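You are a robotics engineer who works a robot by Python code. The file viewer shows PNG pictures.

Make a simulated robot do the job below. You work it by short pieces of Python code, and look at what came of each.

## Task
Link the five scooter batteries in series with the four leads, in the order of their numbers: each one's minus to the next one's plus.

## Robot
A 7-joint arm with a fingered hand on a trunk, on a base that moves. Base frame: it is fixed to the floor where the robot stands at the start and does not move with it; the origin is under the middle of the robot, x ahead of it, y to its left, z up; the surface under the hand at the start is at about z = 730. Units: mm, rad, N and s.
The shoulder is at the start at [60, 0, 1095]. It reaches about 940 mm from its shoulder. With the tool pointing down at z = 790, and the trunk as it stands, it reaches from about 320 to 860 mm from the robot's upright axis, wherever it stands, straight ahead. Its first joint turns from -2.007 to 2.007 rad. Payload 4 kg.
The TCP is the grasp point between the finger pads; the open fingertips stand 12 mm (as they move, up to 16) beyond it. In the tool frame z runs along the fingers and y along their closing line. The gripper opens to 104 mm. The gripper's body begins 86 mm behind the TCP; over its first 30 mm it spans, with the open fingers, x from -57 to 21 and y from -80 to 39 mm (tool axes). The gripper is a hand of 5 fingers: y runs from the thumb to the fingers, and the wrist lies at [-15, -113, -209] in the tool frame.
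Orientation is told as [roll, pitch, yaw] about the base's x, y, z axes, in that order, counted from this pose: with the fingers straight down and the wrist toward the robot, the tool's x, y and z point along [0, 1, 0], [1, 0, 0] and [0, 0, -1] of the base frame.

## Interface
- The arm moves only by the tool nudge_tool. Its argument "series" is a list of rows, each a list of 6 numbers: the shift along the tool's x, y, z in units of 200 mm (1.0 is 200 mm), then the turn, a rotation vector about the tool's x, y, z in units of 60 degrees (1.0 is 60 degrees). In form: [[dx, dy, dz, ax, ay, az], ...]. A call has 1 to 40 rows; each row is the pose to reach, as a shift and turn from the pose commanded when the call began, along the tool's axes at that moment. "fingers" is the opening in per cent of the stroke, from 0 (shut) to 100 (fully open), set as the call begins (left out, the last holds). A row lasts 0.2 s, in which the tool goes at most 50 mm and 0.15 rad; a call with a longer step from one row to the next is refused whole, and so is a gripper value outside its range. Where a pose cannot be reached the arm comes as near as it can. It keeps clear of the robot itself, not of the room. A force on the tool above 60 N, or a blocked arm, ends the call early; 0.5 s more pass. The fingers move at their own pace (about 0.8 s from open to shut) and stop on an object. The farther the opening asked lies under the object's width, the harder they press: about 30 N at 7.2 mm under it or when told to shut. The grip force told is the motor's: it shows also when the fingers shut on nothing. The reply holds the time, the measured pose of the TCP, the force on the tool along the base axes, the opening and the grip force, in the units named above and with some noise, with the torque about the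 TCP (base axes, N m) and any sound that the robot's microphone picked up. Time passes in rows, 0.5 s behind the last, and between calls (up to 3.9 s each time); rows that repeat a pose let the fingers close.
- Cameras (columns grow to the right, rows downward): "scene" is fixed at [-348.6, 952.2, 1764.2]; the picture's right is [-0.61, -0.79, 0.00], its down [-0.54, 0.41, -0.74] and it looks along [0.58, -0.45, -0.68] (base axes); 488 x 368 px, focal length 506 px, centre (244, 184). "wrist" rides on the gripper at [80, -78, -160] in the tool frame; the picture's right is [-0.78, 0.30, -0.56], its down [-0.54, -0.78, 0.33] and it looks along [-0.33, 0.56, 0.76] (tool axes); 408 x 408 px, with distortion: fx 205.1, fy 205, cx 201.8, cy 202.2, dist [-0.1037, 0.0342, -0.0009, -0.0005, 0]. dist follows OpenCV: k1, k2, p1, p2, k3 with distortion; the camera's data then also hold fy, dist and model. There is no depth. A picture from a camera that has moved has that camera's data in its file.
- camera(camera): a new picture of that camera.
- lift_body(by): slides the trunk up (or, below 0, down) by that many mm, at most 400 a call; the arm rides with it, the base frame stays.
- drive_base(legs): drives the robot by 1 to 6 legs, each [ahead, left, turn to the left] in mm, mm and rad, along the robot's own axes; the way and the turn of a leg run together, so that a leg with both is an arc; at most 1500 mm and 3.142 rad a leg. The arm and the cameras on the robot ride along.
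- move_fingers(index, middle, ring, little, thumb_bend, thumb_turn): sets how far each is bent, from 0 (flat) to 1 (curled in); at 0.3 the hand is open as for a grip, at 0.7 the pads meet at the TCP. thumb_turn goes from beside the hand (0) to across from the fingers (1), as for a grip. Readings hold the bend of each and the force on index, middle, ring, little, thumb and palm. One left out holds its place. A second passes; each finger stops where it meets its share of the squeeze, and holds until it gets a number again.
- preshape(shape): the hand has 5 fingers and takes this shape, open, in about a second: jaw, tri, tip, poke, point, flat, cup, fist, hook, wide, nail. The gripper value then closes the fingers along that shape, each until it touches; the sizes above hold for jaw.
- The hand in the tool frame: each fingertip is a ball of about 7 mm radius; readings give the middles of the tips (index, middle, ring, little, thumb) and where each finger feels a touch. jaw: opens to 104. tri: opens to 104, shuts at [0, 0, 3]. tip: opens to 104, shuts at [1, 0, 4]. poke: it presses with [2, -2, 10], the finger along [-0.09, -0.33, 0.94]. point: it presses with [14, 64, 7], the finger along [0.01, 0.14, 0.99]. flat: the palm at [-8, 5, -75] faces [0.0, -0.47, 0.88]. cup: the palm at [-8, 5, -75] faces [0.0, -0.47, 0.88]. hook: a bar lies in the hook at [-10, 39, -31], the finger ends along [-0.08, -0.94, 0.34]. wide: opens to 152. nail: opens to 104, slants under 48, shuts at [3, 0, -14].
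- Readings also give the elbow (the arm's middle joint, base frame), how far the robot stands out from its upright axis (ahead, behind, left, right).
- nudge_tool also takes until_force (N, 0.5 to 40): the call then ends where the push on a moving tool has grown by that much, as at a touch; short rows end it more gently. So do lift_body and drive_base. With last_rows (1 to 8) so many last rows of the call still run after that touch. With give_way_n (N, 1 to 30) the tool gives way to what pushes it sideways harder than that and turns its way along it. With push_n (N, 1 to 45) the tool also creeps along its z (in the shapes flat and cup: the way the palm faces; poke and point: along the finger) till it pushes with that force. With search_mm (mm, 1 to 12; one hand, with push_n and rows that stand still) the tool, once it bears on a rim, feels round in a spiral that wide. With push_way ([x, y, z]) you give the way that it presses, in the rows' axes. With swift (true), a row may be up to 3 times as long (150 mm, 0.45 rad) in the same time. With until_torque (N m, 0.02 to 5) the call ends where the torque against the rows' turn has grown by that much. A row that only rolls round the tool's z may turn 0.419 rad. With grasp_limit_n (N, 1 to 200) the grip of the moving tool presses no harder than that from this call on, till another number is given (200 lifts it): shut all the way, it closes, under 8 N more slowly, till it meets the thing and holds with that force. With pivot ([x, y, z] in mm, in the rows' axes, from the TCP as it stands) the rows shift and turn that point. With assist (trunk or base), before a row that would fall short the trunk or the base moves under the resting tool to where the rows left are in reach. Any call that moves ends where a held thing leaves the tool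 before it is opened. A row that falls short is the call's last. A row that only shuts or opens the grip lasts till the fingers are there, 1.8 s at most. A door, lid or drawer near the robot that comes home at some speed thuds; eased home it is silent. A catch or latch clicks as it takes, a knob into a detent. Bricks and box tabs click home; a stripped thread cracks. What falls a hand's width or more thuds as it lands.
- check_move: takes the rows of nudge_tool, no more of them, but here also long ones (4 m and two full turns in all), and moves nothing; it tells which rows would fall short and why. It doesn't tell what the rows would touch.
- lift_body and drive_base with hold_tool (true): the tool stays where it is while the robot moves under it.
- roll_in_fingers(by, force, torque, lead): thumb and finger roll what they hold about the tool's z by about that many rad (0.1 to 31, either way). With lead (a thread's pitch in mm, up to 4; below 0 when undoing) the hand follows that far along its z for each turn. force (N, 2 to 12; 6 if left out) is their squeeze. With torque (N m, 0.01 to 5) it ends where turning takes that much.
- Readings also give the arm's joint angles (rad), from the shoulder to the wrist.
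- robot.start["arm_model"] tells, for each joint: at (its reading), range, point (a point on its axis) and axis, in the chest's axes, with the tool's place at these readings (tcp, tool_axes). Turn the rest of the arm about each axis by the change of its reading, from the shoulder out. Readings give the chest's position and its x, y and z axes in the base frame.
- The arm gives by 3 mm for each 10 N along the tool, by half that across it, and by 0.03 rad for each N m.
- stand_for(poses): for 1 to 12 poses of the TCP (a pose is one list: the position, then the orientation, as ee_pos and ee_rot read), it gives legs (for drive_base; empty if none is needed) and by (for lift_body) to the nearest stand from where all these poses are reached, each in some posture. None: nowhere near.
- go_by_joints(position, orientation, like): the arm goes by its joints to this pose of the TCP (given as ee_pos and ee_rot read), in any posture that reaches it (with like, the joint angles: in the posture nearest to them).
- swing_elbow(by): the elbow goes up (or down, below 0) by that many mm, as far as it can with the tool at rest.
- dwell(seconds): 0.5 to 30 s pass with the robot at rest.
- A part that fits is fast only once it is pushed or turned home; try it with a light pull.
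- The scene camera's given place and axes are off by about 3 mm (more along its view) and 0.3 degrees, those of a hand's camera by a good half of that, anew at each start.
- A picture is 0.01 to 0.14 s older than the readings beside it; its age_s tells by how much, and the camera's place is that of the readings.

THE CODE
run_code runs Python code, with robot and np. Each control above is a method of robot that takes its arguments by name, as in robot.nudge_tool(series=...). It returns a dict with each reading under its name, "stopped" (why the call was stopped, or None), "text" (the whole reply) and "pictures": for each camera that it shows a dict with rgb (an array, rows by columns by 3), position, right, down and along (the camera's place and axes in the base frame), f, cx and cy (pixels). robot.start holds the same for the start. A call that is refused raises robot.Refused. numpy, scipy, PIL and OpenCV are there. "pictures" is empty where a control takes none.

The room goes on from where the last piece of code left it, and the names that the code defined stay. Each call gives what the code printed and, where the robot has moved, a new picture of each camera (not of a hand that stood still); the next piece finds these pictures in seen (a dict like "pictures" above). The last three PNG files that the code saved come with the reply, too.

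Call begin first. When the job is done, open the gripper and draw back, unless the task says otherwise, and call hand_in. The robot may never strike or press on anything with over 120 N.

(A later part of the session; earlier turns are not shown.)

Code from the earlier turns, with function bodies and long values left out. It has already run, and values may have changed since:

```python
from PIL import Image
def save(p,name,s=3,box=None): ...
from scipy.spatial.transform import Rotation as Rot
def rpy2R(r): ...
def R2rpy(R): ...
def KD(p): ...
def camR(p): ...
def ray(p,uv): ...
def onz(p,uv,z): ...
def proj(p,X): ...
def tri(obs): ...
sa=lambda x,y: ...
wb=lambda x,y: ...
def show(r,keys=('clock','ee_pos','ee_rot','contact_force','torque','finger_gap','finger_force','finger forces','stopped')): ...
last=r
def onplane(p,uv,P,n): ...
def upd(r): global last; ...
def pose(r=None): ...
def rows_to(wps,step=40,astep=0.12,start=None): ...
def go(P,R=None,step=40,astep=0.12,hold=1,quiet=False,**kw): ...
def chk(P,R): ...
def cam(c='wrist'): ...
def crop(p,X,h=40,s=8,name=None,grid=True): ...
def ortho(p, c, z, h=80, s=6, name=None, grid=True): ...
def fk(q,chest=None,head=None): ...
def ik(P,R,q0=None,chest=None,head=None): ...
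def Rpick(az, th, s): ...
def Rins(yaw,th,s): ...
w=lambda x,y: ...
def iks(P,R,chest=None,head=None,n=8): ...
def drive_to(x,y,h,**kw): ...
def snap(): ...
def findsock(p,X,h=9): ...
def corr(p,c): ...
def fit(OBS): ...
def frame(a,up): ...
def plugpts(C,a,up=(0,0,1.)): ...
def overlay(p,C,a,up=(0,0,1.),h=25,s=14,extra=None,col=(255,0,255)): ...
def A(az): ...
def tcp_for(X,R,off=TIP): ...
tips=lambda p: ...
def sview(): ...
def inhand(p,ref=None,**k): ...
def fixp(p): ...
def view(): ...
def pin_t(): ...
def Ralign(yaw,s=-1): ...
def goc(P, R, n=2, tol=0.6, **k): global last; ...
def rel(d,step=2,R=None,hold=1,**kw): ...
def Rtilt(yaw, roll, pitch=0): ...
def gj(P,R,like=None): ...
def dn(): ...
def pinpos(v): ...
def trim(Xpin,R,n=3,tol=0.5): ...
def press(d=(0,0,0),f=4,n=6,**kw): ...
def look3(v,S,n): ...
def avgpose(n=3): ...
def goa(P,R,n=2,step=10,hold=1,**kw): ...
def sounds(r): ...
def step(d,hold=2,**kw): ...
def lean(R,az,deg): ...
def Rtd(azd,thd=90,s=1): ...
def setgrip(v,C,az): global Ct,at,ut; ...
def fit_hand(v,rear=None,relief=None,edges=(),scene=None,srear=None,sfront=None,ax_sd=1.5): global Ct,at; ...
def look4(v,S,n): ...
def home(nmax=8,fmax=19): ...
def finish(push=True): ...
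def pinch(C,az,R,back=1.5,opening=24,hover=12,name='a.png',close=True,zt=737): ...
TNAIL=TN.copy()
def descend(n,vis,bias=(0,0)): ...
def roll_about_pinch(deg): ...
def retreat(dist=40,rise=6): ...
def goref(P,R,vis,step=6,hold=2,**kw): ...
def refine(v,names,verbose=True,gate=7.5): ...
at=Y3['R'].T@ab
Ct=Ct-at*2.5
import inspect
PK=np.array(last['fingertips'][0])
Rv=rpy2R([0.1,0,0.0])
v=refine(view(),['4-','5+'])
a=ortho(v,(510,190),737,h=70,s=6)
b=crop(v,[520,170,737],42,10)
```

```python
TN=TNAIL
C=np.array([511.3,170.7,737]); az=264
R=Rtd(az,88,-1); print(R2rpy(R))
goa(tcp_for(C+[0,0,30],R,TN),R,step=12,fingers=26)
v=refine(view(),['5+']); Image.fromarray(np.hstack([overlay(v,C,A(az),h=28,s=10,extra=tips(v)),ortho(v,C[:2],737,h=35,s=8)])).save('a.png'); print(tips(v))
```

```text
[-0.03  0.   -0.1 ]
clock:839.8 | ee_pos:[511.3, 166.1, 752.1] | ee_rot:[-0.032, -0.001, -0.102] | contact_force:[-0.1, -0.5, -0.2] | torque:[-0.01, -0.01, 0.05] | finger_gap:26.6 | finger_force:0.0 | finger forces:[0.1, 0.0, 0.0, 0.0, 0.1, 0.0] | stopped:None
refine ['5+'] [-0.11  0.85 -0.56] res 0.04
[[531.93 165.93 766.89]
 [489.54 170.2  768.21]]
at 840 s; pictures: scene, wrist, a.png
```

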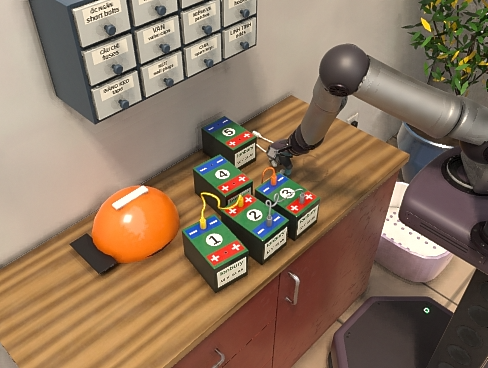

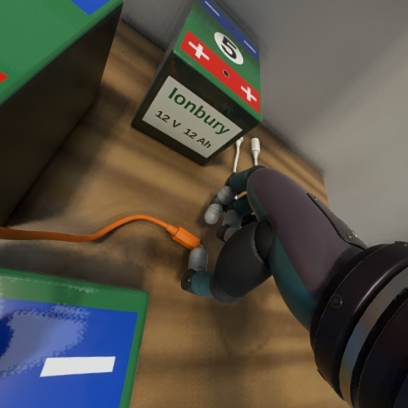

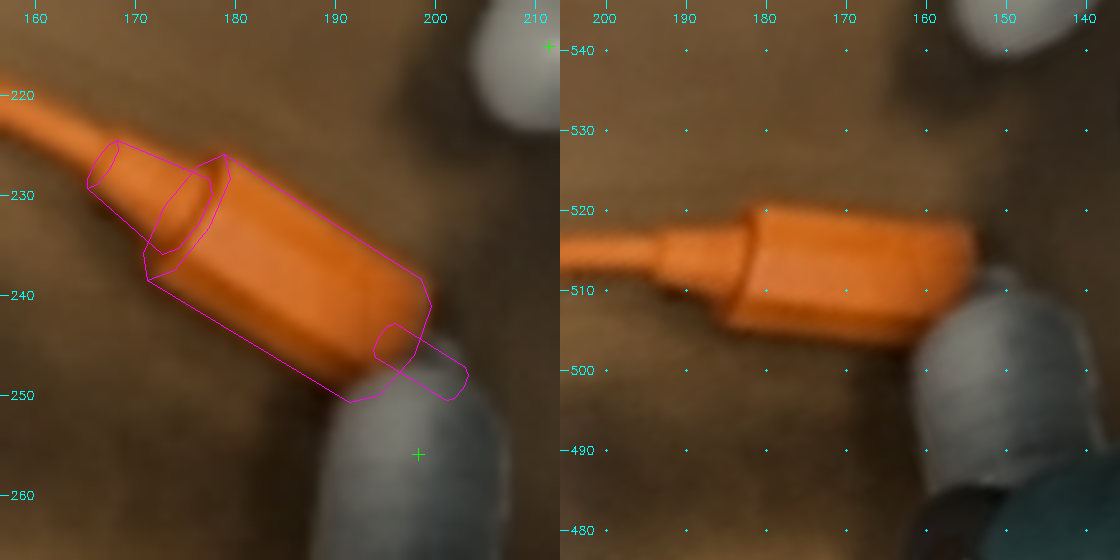

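```python
C=np.array([511.8,170.3,737]); R=Rtd(az,108,-1); print(R2rpy(R))
goa(tcp_for(C+[0,0,25],R,TN),R,step=12)
v=pinch(C,az,R,back=0,opening=26,hover=10)
```

```text
[ 0.31  0.   -0.1 ]
clock:841.9 | ee_pos:[512.8, 174.0, 746.7] | ee_rot:[0.316, 0.004, -0.099] | contact_force:[-0.6, -0.1, 0.2] | torque:[0.01, -0.03, 0.0] | finger_gap:26.6 | finger_force:0.1 | finger forces:[0.0, 0.0, 0.1, 0.0, 0.0, 0.0] | stopped:None
clock:843.8 | ee_pos:[512.1, 173.7, 733.0] | ee_rot:[0.311, 0.001, -0.109] | contact_force:[0.3, -0.1, 0.6] | torque:[-0.01, 0.03, 0.01] | finger_gap:26.6 | finger_force:0.0 | finger forces:[0.0, 0.1, 0.1, 0.0, 0.0, 0.0] | stopped:None
clock:846.0 | ee_pos:[510.8, 172.5, 723.4] | ee_rot:[0.309, 0.002, -0.107] | contact_force:[-1.1, 0.1, -0.1] | torque:[-0.01, 0.03, -0.02] | finger_gap:26.6 | finger_force:0.2 | finger forces:[0.1, 0.1, 0.1, 0.0, 0.1, 0.1] | stopped:stopped in row 9: the force on the tool changed by as much as was asked; the commanded pose now lies on the row's line, as far along as the tool got
tips [[532.09 168.21 737.74]
 [489.7  172.36 739.03]]
clock:849.2 | ee_pos:[511.5, 174.4, 723.3] | ee_rot:[0.309, 0.0, -0.107] | contact_force:[-1.4, -0.3, 4.0] | torque:[-0.01, 0.0, 0.02] | finger_gap:10.3 | finger_force:4.7 | finger forces:[6.0, 0.0, 0.0, 0.0, 7.6, 0.0] | stopped:None
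[[3.2, 10.1, -13.6], [-8.3, -3.0, -57.1], [-24.2, -4.9, -64.0], [-35.7, -6.2, -69.0], [3.9, -14.2, -15.5]]
tips [[519.89 171.54 738.45]
 [495.73 174.25 740.43]]
at 849 s; pictures: scene, wrist, a.png
```

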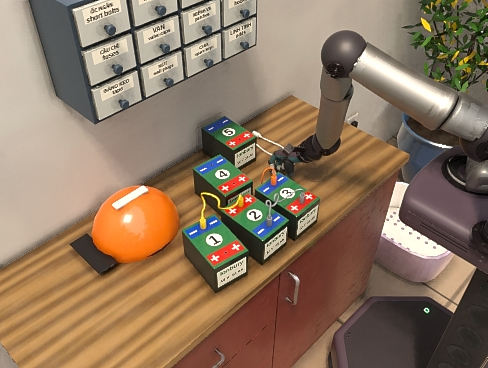

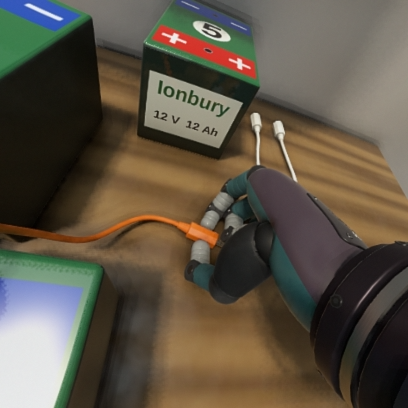

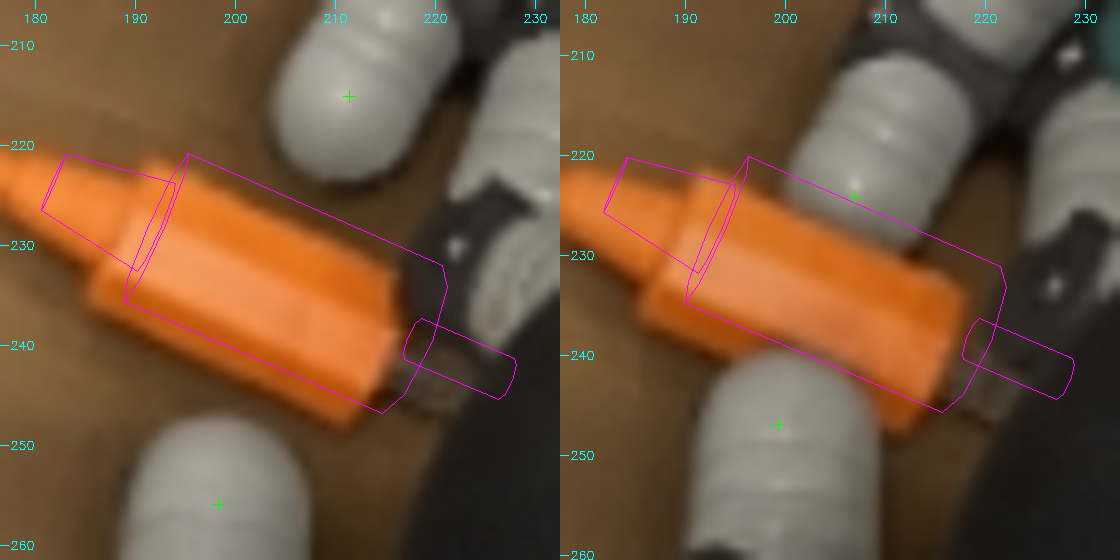

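```python
setgrip(v,np.array([508.3,173.5,737]),264)
rel([0,0,12],4,grasp_limit_n=10)
R0=pose()[1]; G0=pose()[0]+R0@Ct
wp=[]
for t in np.linspace(0,1,7)[1:]:
    Rw=Rtd(264+t*136,108-12*min(1,t*1.5),-1); G=G0*(1-t)+np.array([508,180,749])*t
    wp.append((tcp_for(G,Rw,Ct),Rw))
rows=rows_to(wp,10,0.09); print(len(rows)); print(robot.check_move(series=rows)['text'])
```

```text
[  3.43  -2.35 -12.02] [-0.95  0.   -0.3 ]
clock:850.3 | ee_pos:[511.5, 172.9, 733.9] | ee_rot:[0.309, 0.0, -0.107] | contact_force:[-0.4, -0.8, 0.4] | torque:[-0.01, -0.02, 0.02] | finger_gap:8.8 | finger_force:10.1 | finger forces:[9.7, 0.1, 0.1, 0.0, 9.7, 0.0] | stopped:None
32
every row is in reach
fingertips at the last pose, as now bent (base frame): [[498.0, 194.0, 745.0], [519.0, 208.0, 785.0], [532.0, 221.0, 786.0], [541.0, 230.0, 787.0], [517.0, 179.0, 751.0]]
at 850 s; pictures: scene, wrist
```

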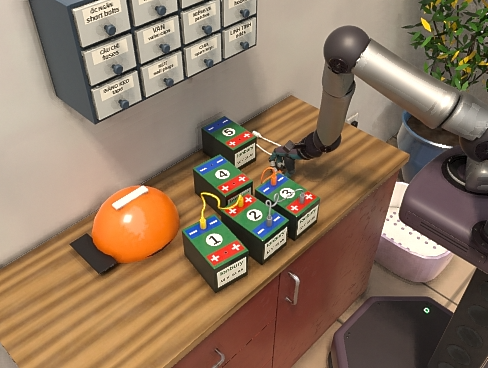

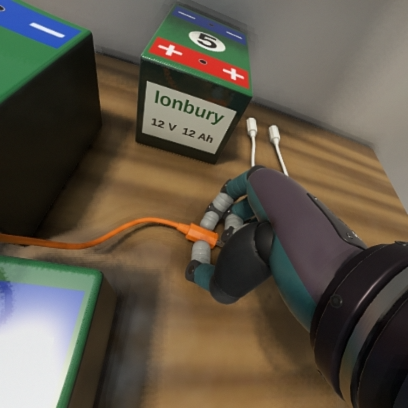

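```python
r=upd(robot.nudge_tool(series=rows+[rows[-1]],until_force=5)); show(r); print(r['joint angles'],r['elbow'])
v=view(); Image.fromarray(np.hstack([inhand(v,h=28,s=10),ortho(v,(490,200),737,h=70,s=4)])).save('a.png')
```

```text
clock:857.2 | ee_pos:[507.1, 182.8, 734.1] | ee_rot:[0.331, 0.215, 2.397] | contact_force:[0.2, 0.0, 0.2] | torque:[0.01, 0.0, -0.02] | finger_gap:8.4 | finger_force:10.0 | finger forces:[9.5, 0.0, 0.1, 0.1, 9.3, 0.1] | stopped:None
[-0.305, 1.461, -0.389, 0.822, -2.51, -1.435, 0.918] [332.7, 170.5, 1155.6]
at 857 s; pictures: scene, wrist, a.png
```

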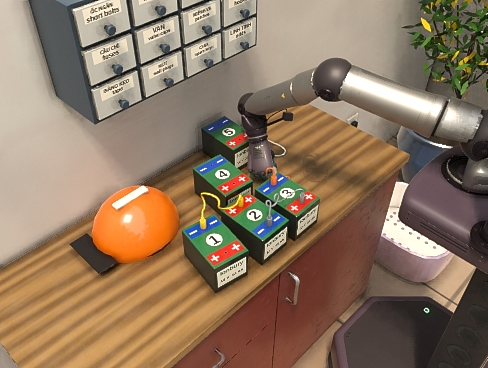

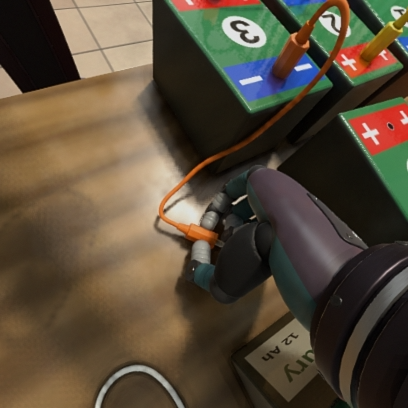

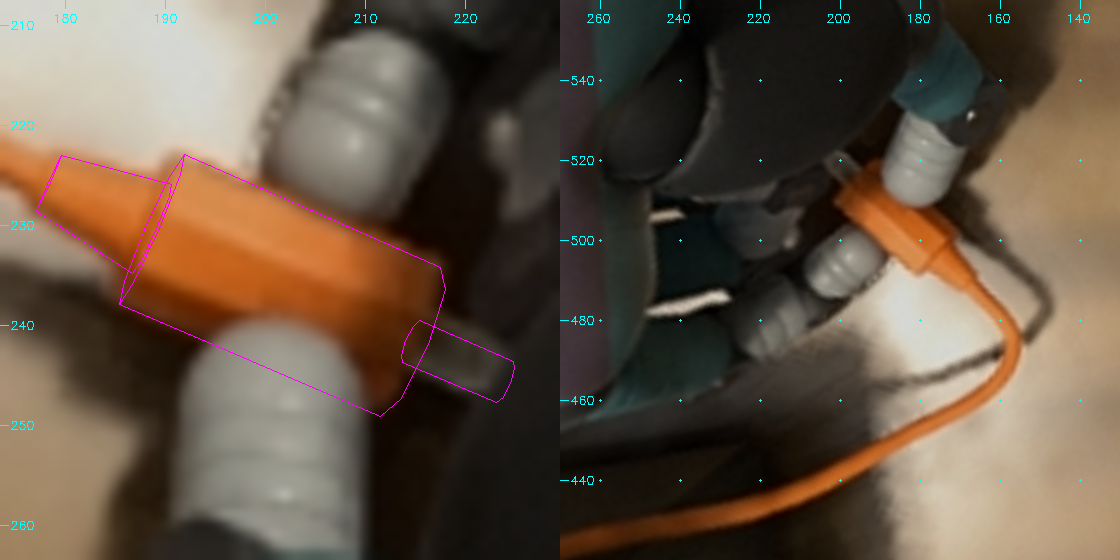

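```python
print(rows[-1], R2rpy(wp[-1][1]), R2rpy(R0@Rot.from_rotvec(np.array(rows[-1][3:])*np.pi/3).as_matrix()))
print(Rot.from_matrix(R0.T@pose()[1]).as_rotvec()/(np.pi/3)); print(last['text'])
```

```text
[0.04574150722113385, -0.027538553558407813, 0.01643378674673049, 0.8281273744294545, -0.2452124179554481, -2.2343778228467457] [-0.2   0.02  2.37] [0.04 0.21 2.51]
[ 1.11 -0.14 -1.98]
clock: 857.2
ee_pos: [507.1, 182.8, 734.1]
ee_rot: [0.331, 0.215, 2.397]
contact_force: [0.2, 0.0, 0.2]
torque: [0.01, 0.0, -0.02]
finger_gap: 8.4
finger_force: 10.0
shape: nail
bend: [0.74, 1.0, 1.0, 1.0, 0.5, 1.0]
finger forces: [9.5, 0.0, 0.1, 0.1, 9.3, 0.1]
fingertips: [[2.9, 10.2, -13.6], [-8.2, -3.0, -57.5], [-24.8, -3.7, -64.8], [-37.0, -5.3, -70.2], [2.0, -14.2, -14.8]]
touch: [[3.5, 6.2, -12.9], -, -, -, [1.8, -9.4, -14.3]]
joint angles: [-0.305, 1.461, -0.389, 0.822, -2.51, -1.435, 0.918]
elbow: [332.7, 170.5, 1155.6]
joints allow a turn about the tool's z of: [4.712, -0.698]
trunk travel left (down, up): [-700.0, 290.0]
robot x, y, heading: [-40.6, 11.8, 0.134]
stands out: [731.0, 276.0, 276.0, 276.0]
chest position: [-38.8, 15.3, 1119.1]
chest axes: [[0.9907, 0.136, -0.0022], [-0.136, 0.9907, -0.0012], [0.002, 0.0015, 1.0]]
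stops so far: 1
at 857 s; pictures: none, as the robot has not moved
```

```python
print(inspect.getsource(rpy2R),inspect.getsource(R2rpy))
R0=np.array([[0,1,0],[1,0,0],[0,0,-1.]]).T
print(R2rpy(Rtd(400,96,-1)))
import dis,types
names=set()
for k,f in list(globals().items()):
    if isinstance(f,types.FunctionType) and f.__globals__ is globals():
        st=[f.__code__]
        while st:
            c=st.pop(); st+=[x for x in c.co_consts if isinstance(x,types.CodeType)]
            names|={i.argval for i in dis.get_instructions(c) if i.opname=='LOAD_GLOBAL'}
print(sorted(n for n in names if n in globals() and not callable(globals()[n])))
v=view(); print(v['P'],v['R']@at, v['P']+v['R']@Ct, tips(v))
```

```text
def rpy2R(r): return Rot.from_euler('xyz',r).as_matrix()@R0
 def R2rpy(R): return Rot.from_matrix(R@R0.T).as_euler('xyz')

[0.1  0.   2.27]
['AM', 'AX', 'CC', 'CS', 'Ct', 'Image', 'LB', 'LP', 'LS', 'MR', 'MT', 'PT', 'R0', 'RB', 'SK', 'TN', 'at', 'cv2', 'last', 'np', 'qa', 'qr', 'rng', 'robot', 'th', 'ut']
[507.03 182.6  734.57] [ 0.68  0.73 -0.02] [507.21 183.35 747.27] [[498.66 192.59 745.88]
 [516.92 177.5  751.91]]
at 857 s; pictures: none, as the robot has not moved
```

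```python
R=Rtd(45,103,-1)
goa(tcp_for([506,184,746],R,Ct),R,step=6,until_force=4); print(last['joint angles'],last['elbow'])
rel([0,0,-14],1.5,until_force=2.0)
v=view(); print(v['P']+v['R']@Ct); a=ortho(v,(490,190),737,h=50,s=6)
r=upd(robot.nudge_tool(series=[[0]*6]*5,fingers=19)); show(r)
v=view(); b=ortho(v,(490,190),737,h=50,s=6)
Image.fromarray(np.hstack([a,b])).save('a.png')
```

```text
clock:859.4 | ee_pos:[505.9, 187.4, 732.6] | ee_rot:[0.221, -0.006, 2.358] | contact_force:[-0.7, -0.1, -0.4] | torque:[0.01, 0.01, 0.0] | finger_gap:8.4 | finger_force:10.2 | finger forces:[9.6, 0.1, 0.1, 0.0, 9.3, 0.0] | stopped:None
[-0.183, 1.491, -0.298, 0.771, -2.421, -1.524, 0.791] [351.6, 133.0, 1148.7]
clock:861.7 | ee_pos:[505.1, 187.2, 724.0] | ee_rot:[0.223, -0.004, 2.358] | contact_force:[0.0, -1.1, 1.4] | torque:[0.03, 0.03, 0.0] | finger_gap:8.5 | finger_force:9.9 | finger forces:[10.2, 0.0, 0.1, 0.0, 10.0, 0.0] | stopped:stopped in row 9: the force on the tool changed by as much as was asked; the commanded pose now lies on the row's line, as far along as the tool got
[505.88 184.43 736.62]
clock:863.7 | ee_pos:[505.2, 187.2, 723.9] | ee_rot:[0.222, -0.006, 2.358] | contact_force:[-0.5, -0.6, 0.8] | torque:[-0.03, 0.01, 0.0] | finger_gap:19.7 | finger_force:0.0 | finger forces:[0.0, 0.0, 0.0, 0.0, 0.1, 0.0] | stopped:None
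at 864 s; pictures: scene, wrist, a.png
```

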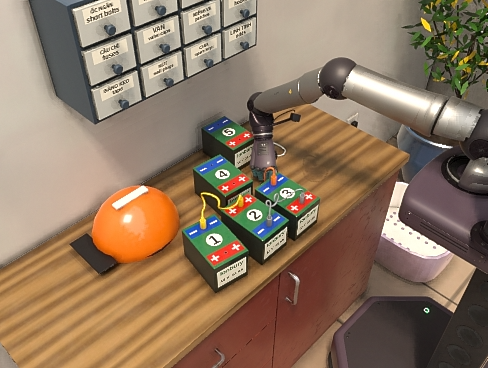

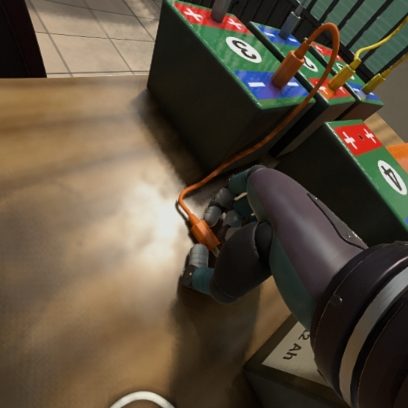

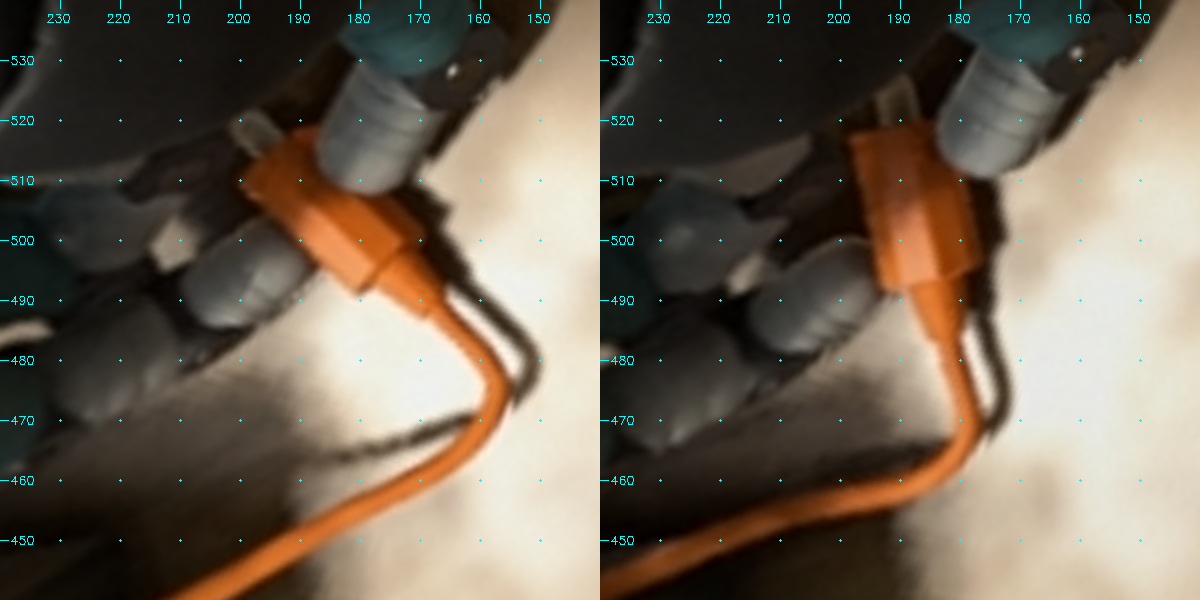

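```python
r=upd(robot.nudge_tool(series=[[0]*6]*7,fingers=0,grasp_limit_n=5,push_n=2,push_way=dn()));show(r);print(r['fingertips'])
v=view(); print(tips(v)); Image.fromarray(np.hstack([inhand(v,h=30,s=10),ortho(v,(490,190),737,h=50,s=6)])).save('a.png')
```

```text
clock:866.1 | ee_pos:[505.8, 186.8, 723.3] | ee_rot:[0.222, -0.006, 2.358] | contact_force:[-0.1, -0.4, 2.1] | torque:[0.01, 0.0, 0.02] | finger_gap:12.2 | finger_force:5.1 | finger forces:[4.7, 0.0, 0.0, 0.0, 4.5, 0.0] | stopped:None
[[4.7, 13.3, -13.4], [-7.5, -3.0, -56.0], [-24.8, -5.0, -64.1], [-36.4, -5.6, -69.9], [3.2, -13.2, -16.6]]
[[493.68 193.38 736.99]
 [514.01 176.22 739.62]]
at 866 s; pictures: scene, wrist, a.png
```

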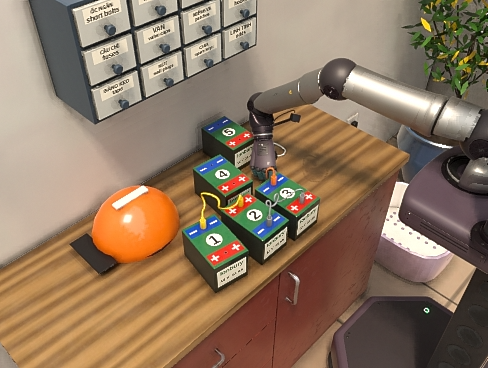

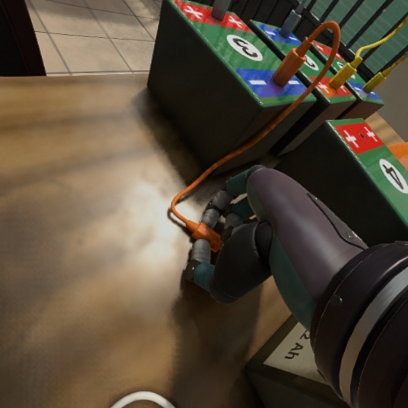

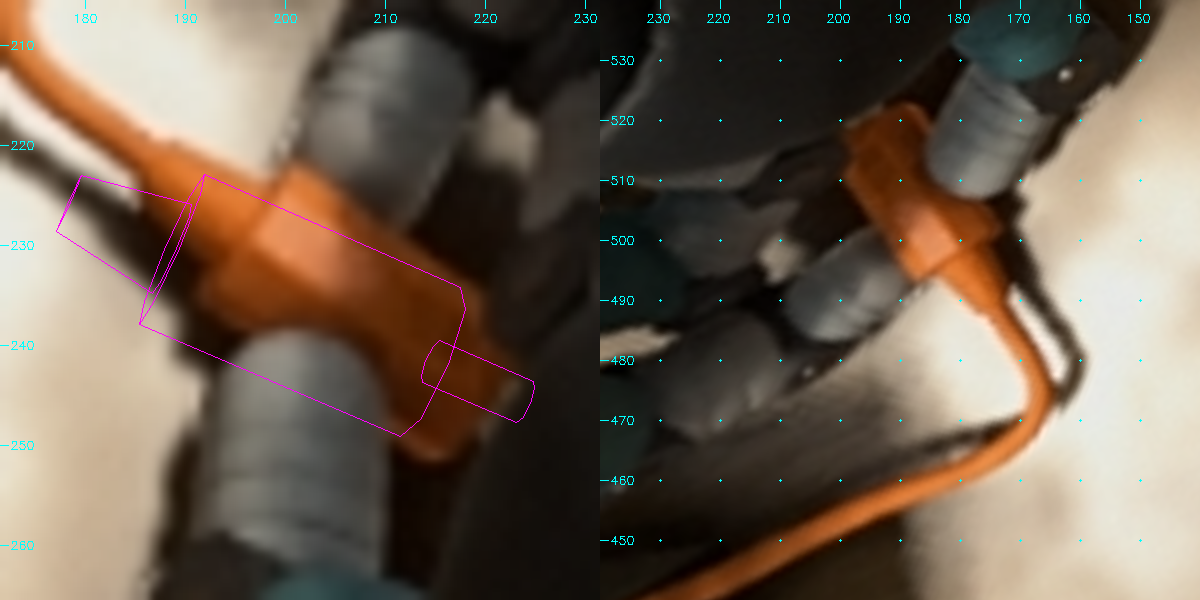

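```python
r=upd(robot.nudge_tool(series=[[0]*6]*6,fingers=0,grasp_limit_n=16));show(r);print(r['fingertips'])
v=view(); print(tips(v)); Image.fromarray(np.hstack([inhand(v,h=30,s=10),ortho(v,(490,190),737,h=50,s=6)])).save('a.png')
```

```text
clock:867.4 | ee_pos:[505.7, 186.7, 723.5] | ee_rot:[0.222, -0.006, 2.359] | contact_force:[-0.2, 0.2, 1.3] | torque:[0.0, 0.01, 0.02] | finger_gap:10.2 | finger_force:16.3 | finger forces:[13.7, 0.0, 0.0, 0.1, 12.9, 0.0] | stopped:None
[[3.8, 11.9, -14.7], [-7.8, -3.0, -58.6], [-24.3, -5.5, -65.1], [-36.1, -5.8, -70.2], [3.4, -12.1, -16.8]]
[[495.52 193.03 738.15]
 [513.16 176.72 739.95]]
at 867 s; pictures: scene, wrist, a.png
```

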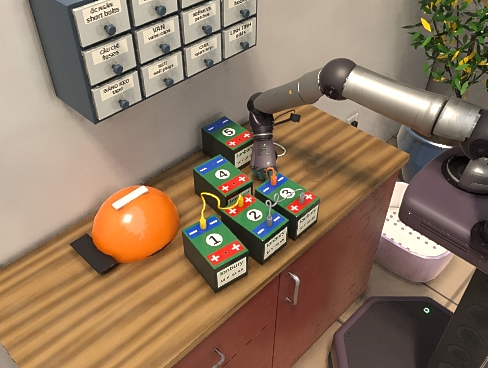

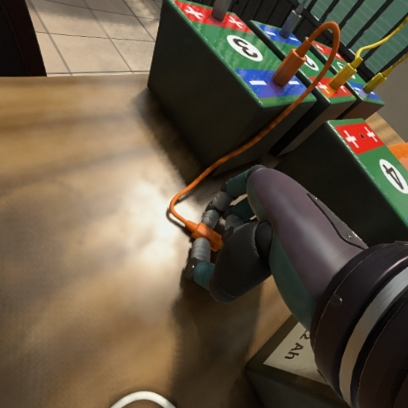

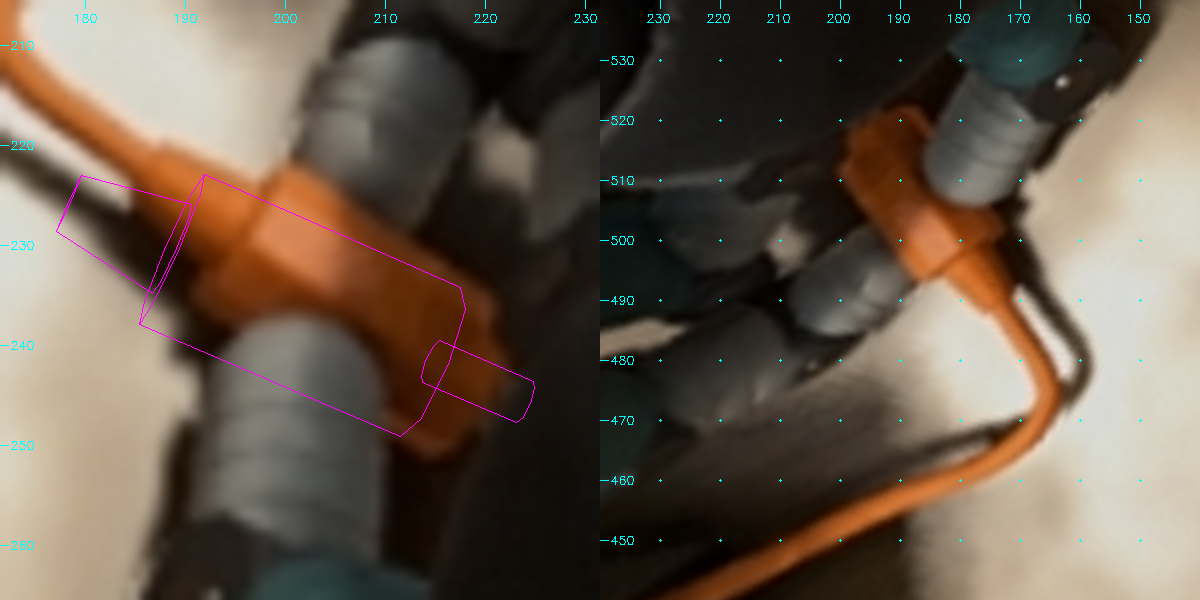

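```python
r=upd(robot.nudge_tool(series=[[0]*6]*4,fingers=19))
r=upd(robot.nudge_tool(series=[[0]*6]*4,fingers=30))
v=view(); a=ortho(v,(490,190),737,h=50,s=6)
rel([0,0,25],5)
R=Rtd(10,85,-1); go(tcp_for([520,150,800],R,TN),R,step=10); print(last['joint angles'],last['elbow'])
v=view(); Image.fromarray(np.hstack([a,ortho(v,(490,190),737,h=50,s=6)])).save('a.png')
```

```text
clock:872.4 | ee_pos:[503.5, 186.2, 746.9] | ee_rot:[0.221, -0.007, 2.358] | contact_force:[-0.1, 0.3, -0.4] | torque:[0.04, -0.02, -0.02] | finger_gap:31.5 | finger_force:0.0 | finger forces:[0.1, 0.0, 0.1, 0.0, 0.0, 0.0] | stopped:None
clock:874.1 | ee_pos:[524.0, 151.1, 786.3] | ee_rot:[-0.088, 0.003, 1.747] | contact_force:[-1.1, 0.0, -0.3] | torque:[-0.01, 0.01, 0.02] | finger_gap:31.5 | finger_force:0.2 | finger forces:[0.0, 0.0, 0.0, 0.0, 0.1, 0.0] | stopped:None
[-0.045, 1.112, -0.23, 1.405, -2.037, -1.005, 0.637] [329.1, 81.0, 1276.2]
at 874 s; pictures: scene, wrist, a.png
```

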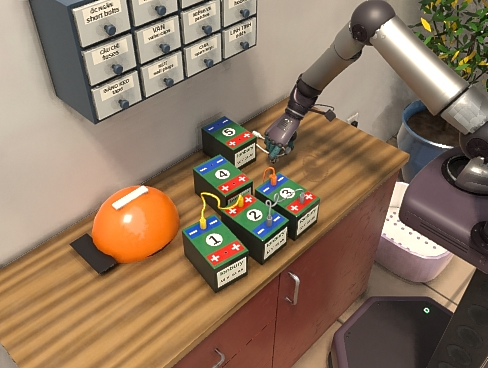

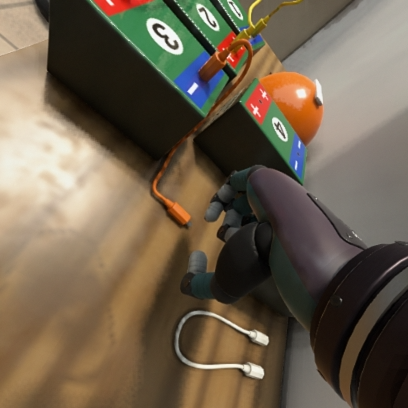

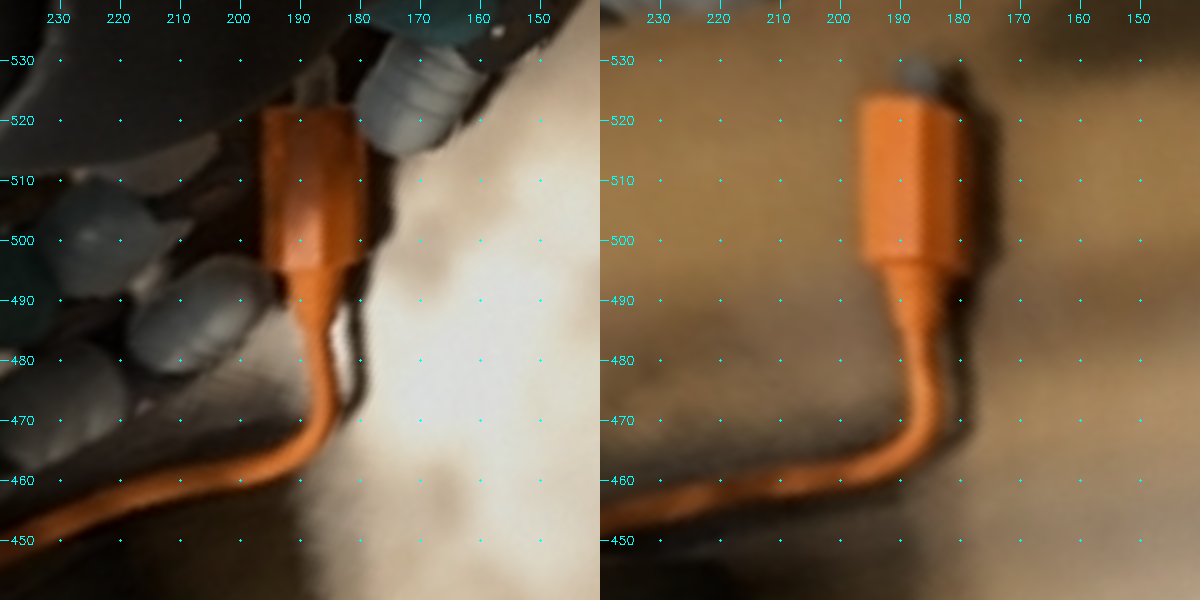

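```python
C=np.array([509.3,188,737]); az=1.0; R=Rtd(az,77,-1)
goa(tcp_for(C+[-3,0,28],R,TN),R,step=8,fingers=24,until_force=3)
v=view(); Image.fromarray(np.hstack([overlay(v,C,A(az),h=28,s=10,extra=tips(v)),ortho(v,C[:2],737,h=35,s=8)])).save('a.png'); print(tips(v))
```

```text
clock:877.8 | ee_pos:[512.9, 188.6, 750.9] | ee_rot:[-0.227, -0.002, 1.584] | contact_force:[0.4, -0.2, 1.1] | torque:[0.05, -0.01, 0.03] | finger_gap:24.4 | finger_force:0.1 | finger forces:[0.1, 0.0, 0.0, 0.0, 0.0, 0.1] | stopped:None
[[507.69 209.45 763.19]
 [507.43 168.25 765.13]]
at 878 s; pictures: scene, wrist, a.png
```

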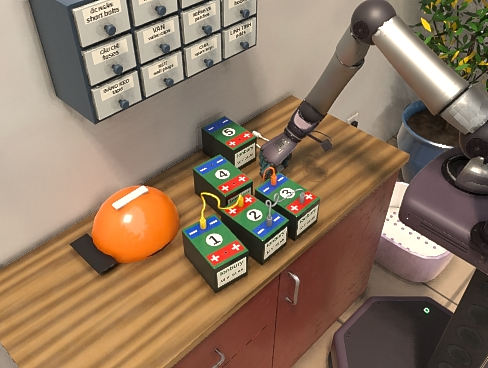

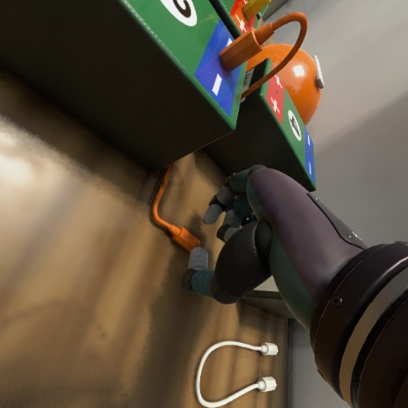

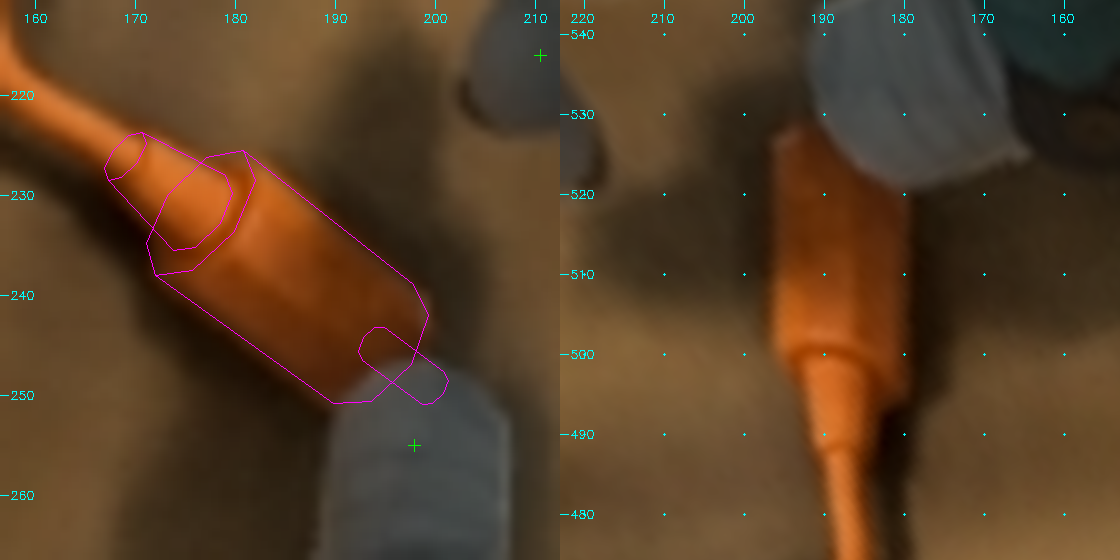

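```python
C=np.array([509.5,188,737])
v=pinch(C,az,R,back=3.5,opening=24,hover=10)
```

```text
clock:879.9 | ee_pos:[511.8, 187.7, 734.3] | ee_rot:[-0.231, 0.0, 1.586] | contact_force:[-0.1, -0.4, 0.4] | torque:[0.0, 0.03, 0.0] | finger_gap:24.4 | finger_force:0.1 | finger forces:[0.1, 0.0, 0.0, 0.1, 0.0, 0.0] | stopped:None
clock:882.1 | ee_pos:[510.8, 187.7, 724.9] | ee_rot:[-0.23, 0.0, 1.586] | contact_force:[-0.9, -0.1, 0.0] | torque:[0.0, -0.02, 0.01] | finger_gap:25.3 | finger_force:0.1 | finger forces:[0.6, 0.0, 0.0, 0.0, 0.0, 0.0] | stopped:stopped in row 9: the force on the tool changed by as much as was asked; the commanded pose now lies on the row's line, as far along as the tool got
tips [[504.72 207.54 739.08]
 [505.86 168.76 739.58]]
clock:885.0 | ee_pos:[511.3, 187.3, 724.8] | ee_rot:[-0.228, -0.002, 1.585] | contact_force:[0.2, 0.8, 2.8] | torque:[0.03, 0.02, 0.03] | finger_gap:10.2 | finger_force:5.3 | finger forces:[7.5, 0.1, 0.1, 0.0, 5.6, 0.1] | stopped:None
[[3.6, 11.1, -14.0], [-9.0, -3.4, -56.5], [-25.5, -6.4, -63.0], [-37.8, -6.1, -69.5], [3.2, -14.3, -15.0]]
tips [[503.97 198.91 738.28]
 [504.55 173.52 739.3 ]]
at 885 s; pictures: scene, wrist, a.png
```

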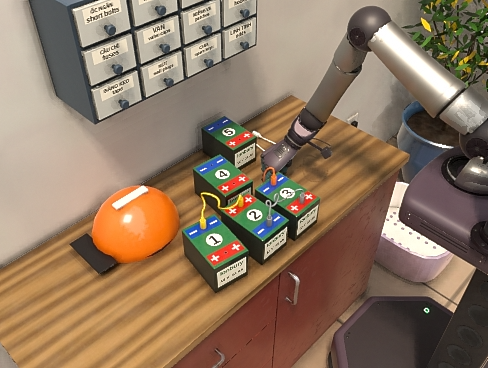

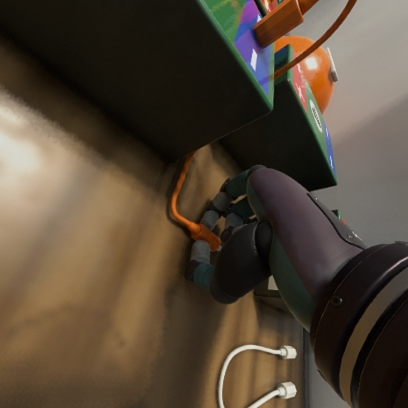

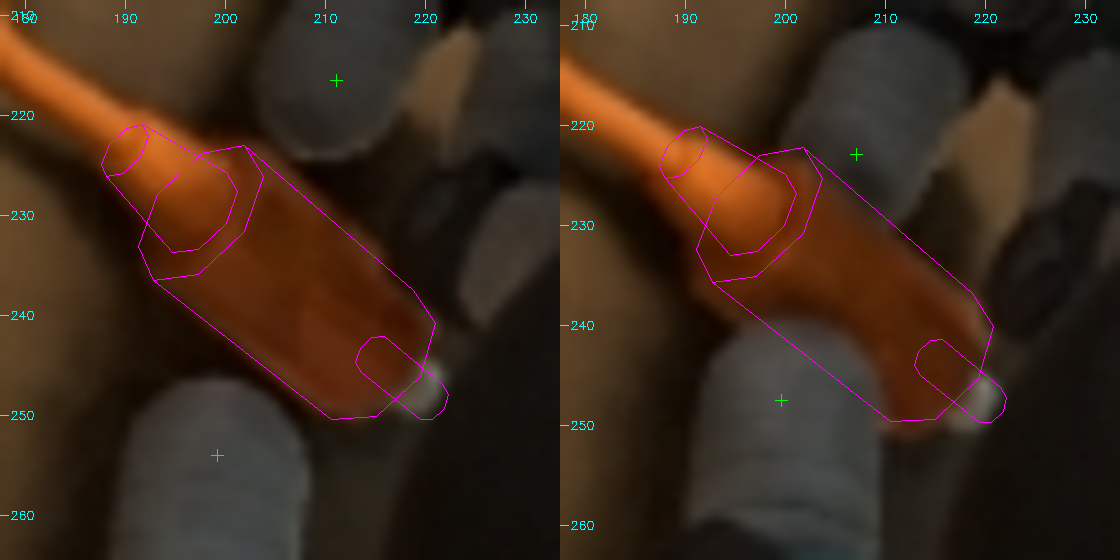

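```python
setgrip(v,np.array([509.3,186.5,737]),1)
rel([0,0,5],3,grasp_limit_n=8)
R=Rtd(25,77,-1); goa(tcp_for([508,180,741],R,Ct),R,step=4,until_force=4)
rel([0,0,-8],1.5,until_force=2)
r=upd(robot.nudge_tool(series=[[0]*6]*4,fingers=0,grasp_limit_n=3,push_n=2.5,push_way=dn()));show(r)
def tilt(deg,f=2.5):
    P,R=pose(); ft=np.array(last['fingertips']); pv=(ft[0]+ft[4])/2
    ax=R[:,1].copy(); ax[2]=0; ax/=np.linalg.norm(ax); rv=R.T@ax*np.radians(deg)/(np.pi/3)
    n=int(np.ceil(abs(deg)/2)); rows=[[0,0,0]+[float(t) for t in rv*(i+1)/n] for i in range(n)]
    r=upd(robot.nudge_tool(series=rows+[rows[-1]]*2,pivot=[float(t) for t in pv],push_n=f,push_way=dn()));show(r); return r
v=view(); a=overlay(v,v['P']+v['R']@Ct,A(25),h=28,s=10,extra=tips(v)); Cw=v['P']+v['R']@Ct; print(Cw,tips(v))
tilt(-12)
v=view(); b=overlay(v,Cw,A(25),h=28,s=10,extra=tips(v)); print(tips(v))
Image.fromarray(np.hstack([a,b])).save('a.png')
```

```text
[ -1.11  -1.9  -11.62] [-0.97  0.    0.23]
clock:885.8 | ee_pos:[512.8, 187.7, 729.4] | ee_rot:[-0.228, -0.001, 1.585] | contact_force:[-0.2, 0.0, 0.2] | torque:[-0.02, 0.03, 0.0] | finger_gap:9.4 | finger_force:8.3 | finger forces:[7.4, 0.1, 0.0, 0.1, 7.3, 0.0] | stopped:None
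clock:888.1 | ee_pos:[507.2, 181.6, 728.9] | ee_rot:[-0.226, -0.001, 2.005] | contact_force:[0.0, 0.5, 0.4] | torque:[-0.01, 0.01, -0.03] | finger_gap:9.4 | finger_force:7.8 | finger forces:[7.4, 0.1, 0.0, 0.0, 7.2, 0.1] | stopped:None
clock:889.6 | ee_pos:[506.7, 181.5, 725.3] | ee_rot:[-0.224, -0.001, 2.005] | contact_force:[-0.3, 0.3, 0.9] | torque:[0.04, 0.0, 0.0] | finger_gap:9.4 | finger_force:8.3 | finger forces:[8.0, 0.0, 0.0, 0.1, 7.6, 0.1] | stopped:stopped in row 5: the force on the tool changed by as much as was asked; the commanded pose now lies on the row's line, as far along as the tool got
clock:891.1 | ee_pos:[506.6, 181.6, 725.0] | ee_rot:[-0.224, -0.003, 2.005] | contact_force:[-0.2, 1.0, 2.2] | torque:[0.0, -0.02, -0.01] | finger_gap:10.9 | finger_force:3.1 | finger forces:[5.4, 0.0, 0.0, 0.1, 3.5, 0.0] | stopped:None
[504.86 179.55 736.97] [[495.76 189.32 738.  ]
 [506.76 165.53 740.36]]
clock:892.8 | ee_pos:[509.2, 183.3, 727.1] | ee_rot:[-0.43, -0.003, 2.008] | contact_force:[-1.0, 0.9, 2.1] | torque:[-0.02, 0.05, 0.02] | finger_gap:10.4 | finger_force:3.0 | finger forces:[5.6, 0.1, 0.1, 0.0, 3.8, 0.1] | stopped:None
[[496.02 190.29 738.11]
 [506.94 166.7  740.32]]
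at 893 s; pictures: scene, wrist, a.png
```

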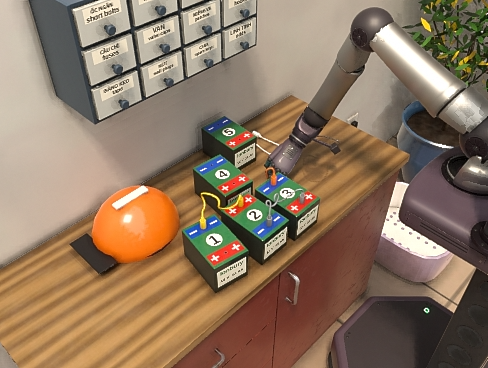

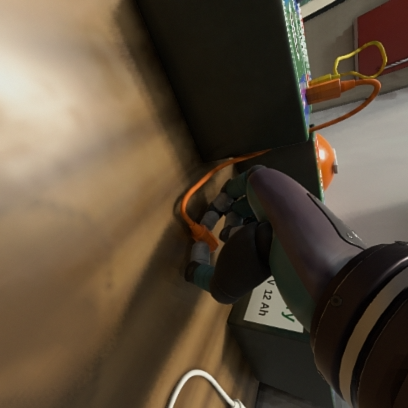

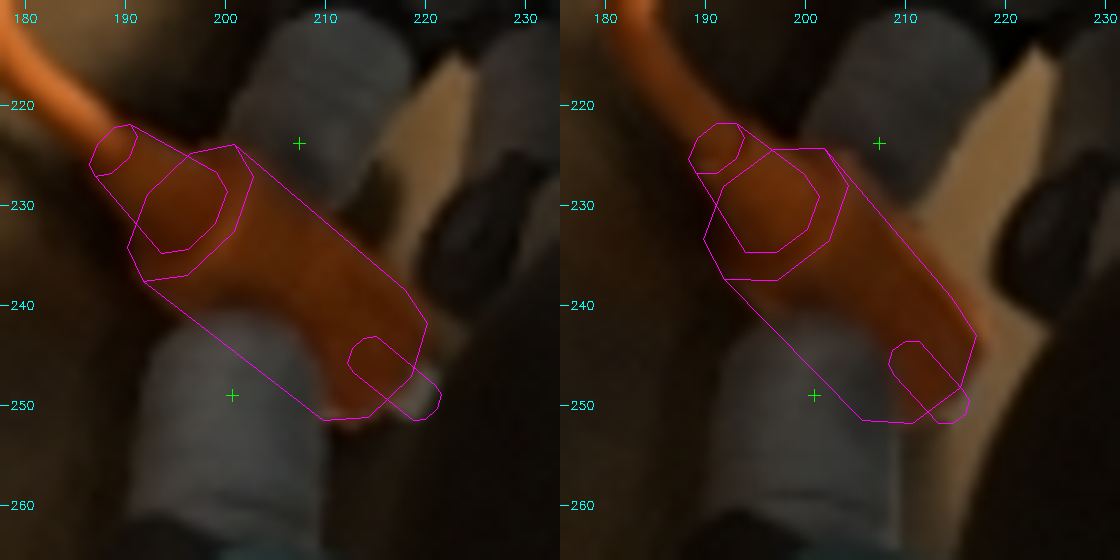

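```python
tilt(-12); v=view(); a=overlay(v,Cw,A(25),h=28,s=10,extra=tips(v)); print(tips(v))
tilt(-12); 
r=upd(robot.nudge_tool(series=[[0]*6]*4,fingers=0,grasp_limit_n=12,push_n=2.5,push_way=dn()));show(r)
v=view(); b=overlay(v,Cw,A(25),h=28,s=10,extra=tips(v)); print(tips(v)); print(last['joint angles'],last['elbow'])
Image.fromarray(np.hstack([a,b])).save('a.png')
```

```text
clock:894.6 | ee_pos:[511.6, 184.3, 729.0] | ee_rot:[-0.638, -0.004, 2.01] | contact_force:[-1.0, -0.8, 2.8] | torque:[-0.01, 0.01, 0.01] | finger_gap:10.4 | finger_force:2.7 | finger forces:[5.7, 0.0, 0.0, 0.0, 4.4, 0.0] | stopped:None
[[497.16 188.99 739.77]
 [507.7  165.2  741.8 ]]
clock:896.4 | ee_pos:[512.6, 184.6, 731.3] | ee_rot:[-0.849, -0.007, 2.011] | contact_force:[0.1, -0.4, 2.5] | torque:[-0.01, 0.05, 0.0] | finger_gap:9.6 | finger_force:3.3 | finger forces:[3.7, 0.1, 0.1, 0.0, 3.4, 0.0] | stopped:None
clock:897.6 | ee_pos:[512.6, 185.0, 731.3] | ee_rot:[-0.849, -0.009, 2.011] | contact_force:[0.6, 0.8, 4.4] | torque:[0.02, 0.04, 0.01] | finger_gap:9.8 | finger_force:11.7 | finger forces:[12.7, 0.0, 0.0, 0.0, 9.8, 0.1] | stopped:None
[[498.23 188.77 737.63]
 [507.81 165.3  739.53]]
[0.251, 1.272, 0.122, 1.658, -1.459, -0.866, -0.846] [350.1, -16.1, 1220.1]
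at 898 s; pictures: scene, wrist, a.png
```

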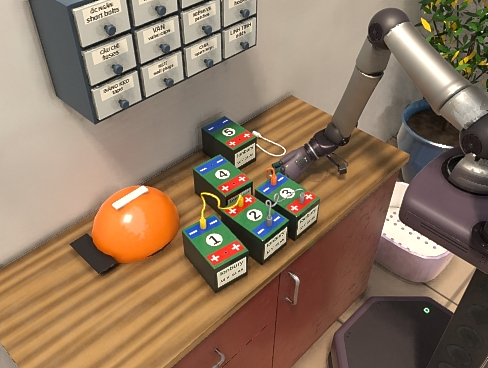

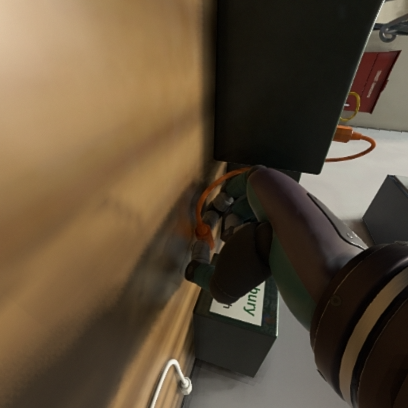

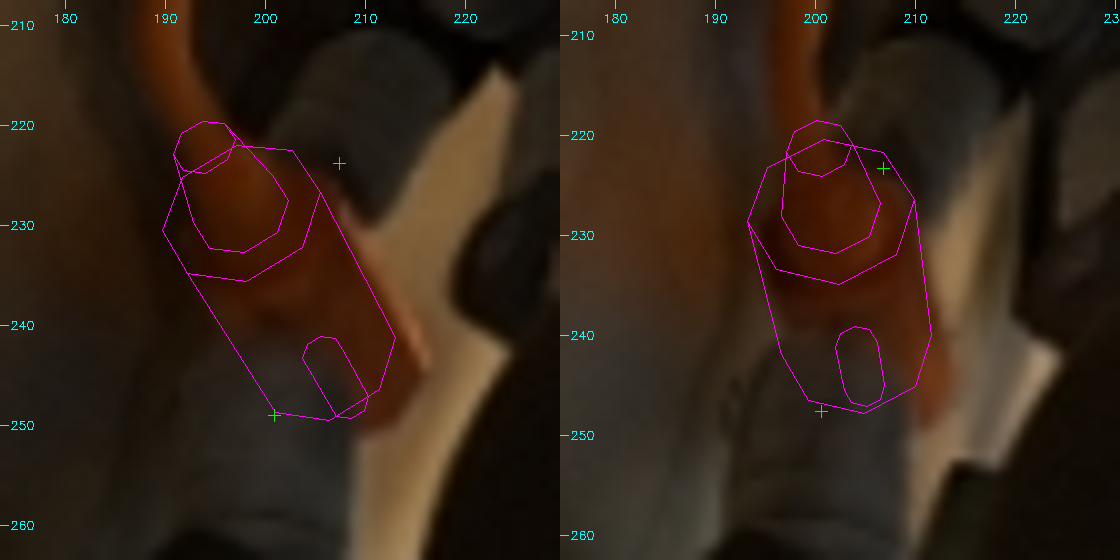

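```python
Ct=v['R'].T@(Cw+A(25)*1.0-v['P']); ft=np.array(last['fingertips']); Ct[1]=(ft[0,1]+ft[4,1])/2-0.3
at=np.array([-np.sin(np.radians(47)),0,np.cos(np.radians(47))]); ut=np.array([-at[2],0,at[0]]); print(Ct)
rel([0,0,20],5); rel([8,0,70],12)
G0=pose()[0]+pose()[1]@Ct; Ra=pose()[1]
wp=[]
for t in np.linspace(0,1,7)[1:]:
    Rw=rpy2R([np.radians(-48.6+t*(47+48.6)),0,np.radians(115-90*t)]); G=G0*(1-t)+np.array([510,260,905])*t+[0,0,25*np.sin(np.pi*t)]
    wp.append((tcp_for(G,Rw,Ct),Rw))
rows=rows_to(wp,12,0.09); print(len(rows)); print(robot.check_move(series=rows)['text'])
```

```text
[  1.7   -1.85 -10.52]
clock:898.9 | ee_pos:[513.1, 186.5, 750.2] | ee_rot:[-0.849, -0.007, 2.011] | contact_force:[0.2, 0.0, -0.2] | torque:[0.02, 0.0, 0.03] | finger_gap:9.9 | finger_force:5.2 | finger forces:[5.8, 0.0, 0.0, 0.0, 5.8, 0.1] | stopped:None
clock:900.5 | ee_pos:[520.5, 184.1, 819.8] | ee_rot:[-0.849, -0.007, 2.011] | contact_force:[-0.3, -0.1, -0.4] | torque:[-0.02, -0.05, 0.0] | finger_gap:9.8 | finger_force:5.3 | finger forces:[5.8, 0.0, 0.0, 0.0, 5.8, 0.0] | stopped:None
30
every row is in reach
fingertips at the last pose, as now bent (base frame): [[523.0, 267.0, 908.0], [527.0, 224.0, 930.0], [532.0, 208.0, 923.0], [537.0, 197.0, 918.0], [501.0, 254.0, 910.0]]
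at 900 s; pictures: scene, wrist
```

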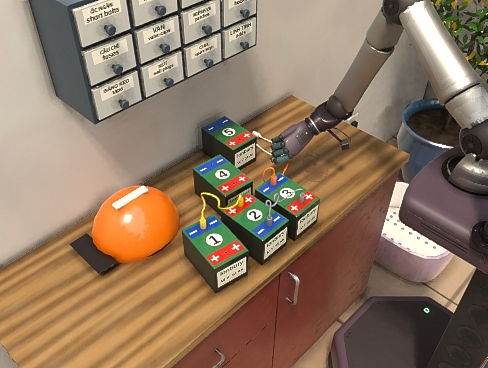

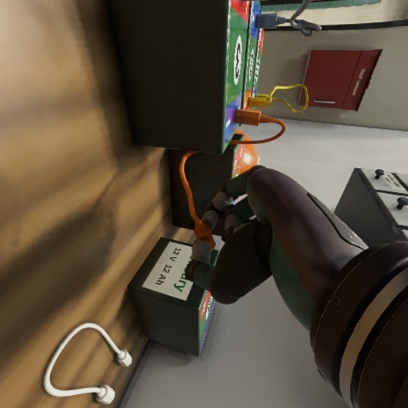

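```python
v=view(); S=sview(); print(last['fingertips'],last.get('touch'))
def br(a,g=0.6): return (255*(a/255.)**g).astype('u1')
Image.fromarray(br(np.hstack([inhand(v,h=25,s=12,extra=tips(v)),crop(v,v['P']+v['R']@Ct,25,12),inhand(S,v,h=15,s=20)]))).save('a.png')
```

```text
[[4.0, 12.0, -12.7], [-7.6, -2.0, -58.2], [-24.9, -4.8, -65.1], [-36.8, -5.5, -69.5], [2.0, -14.0, -15.4]] [[2.9, 6.6, -13.6], None, None, None, [1.6, -8.4, -14.0]]
at 900 s; pictures: a.png
```

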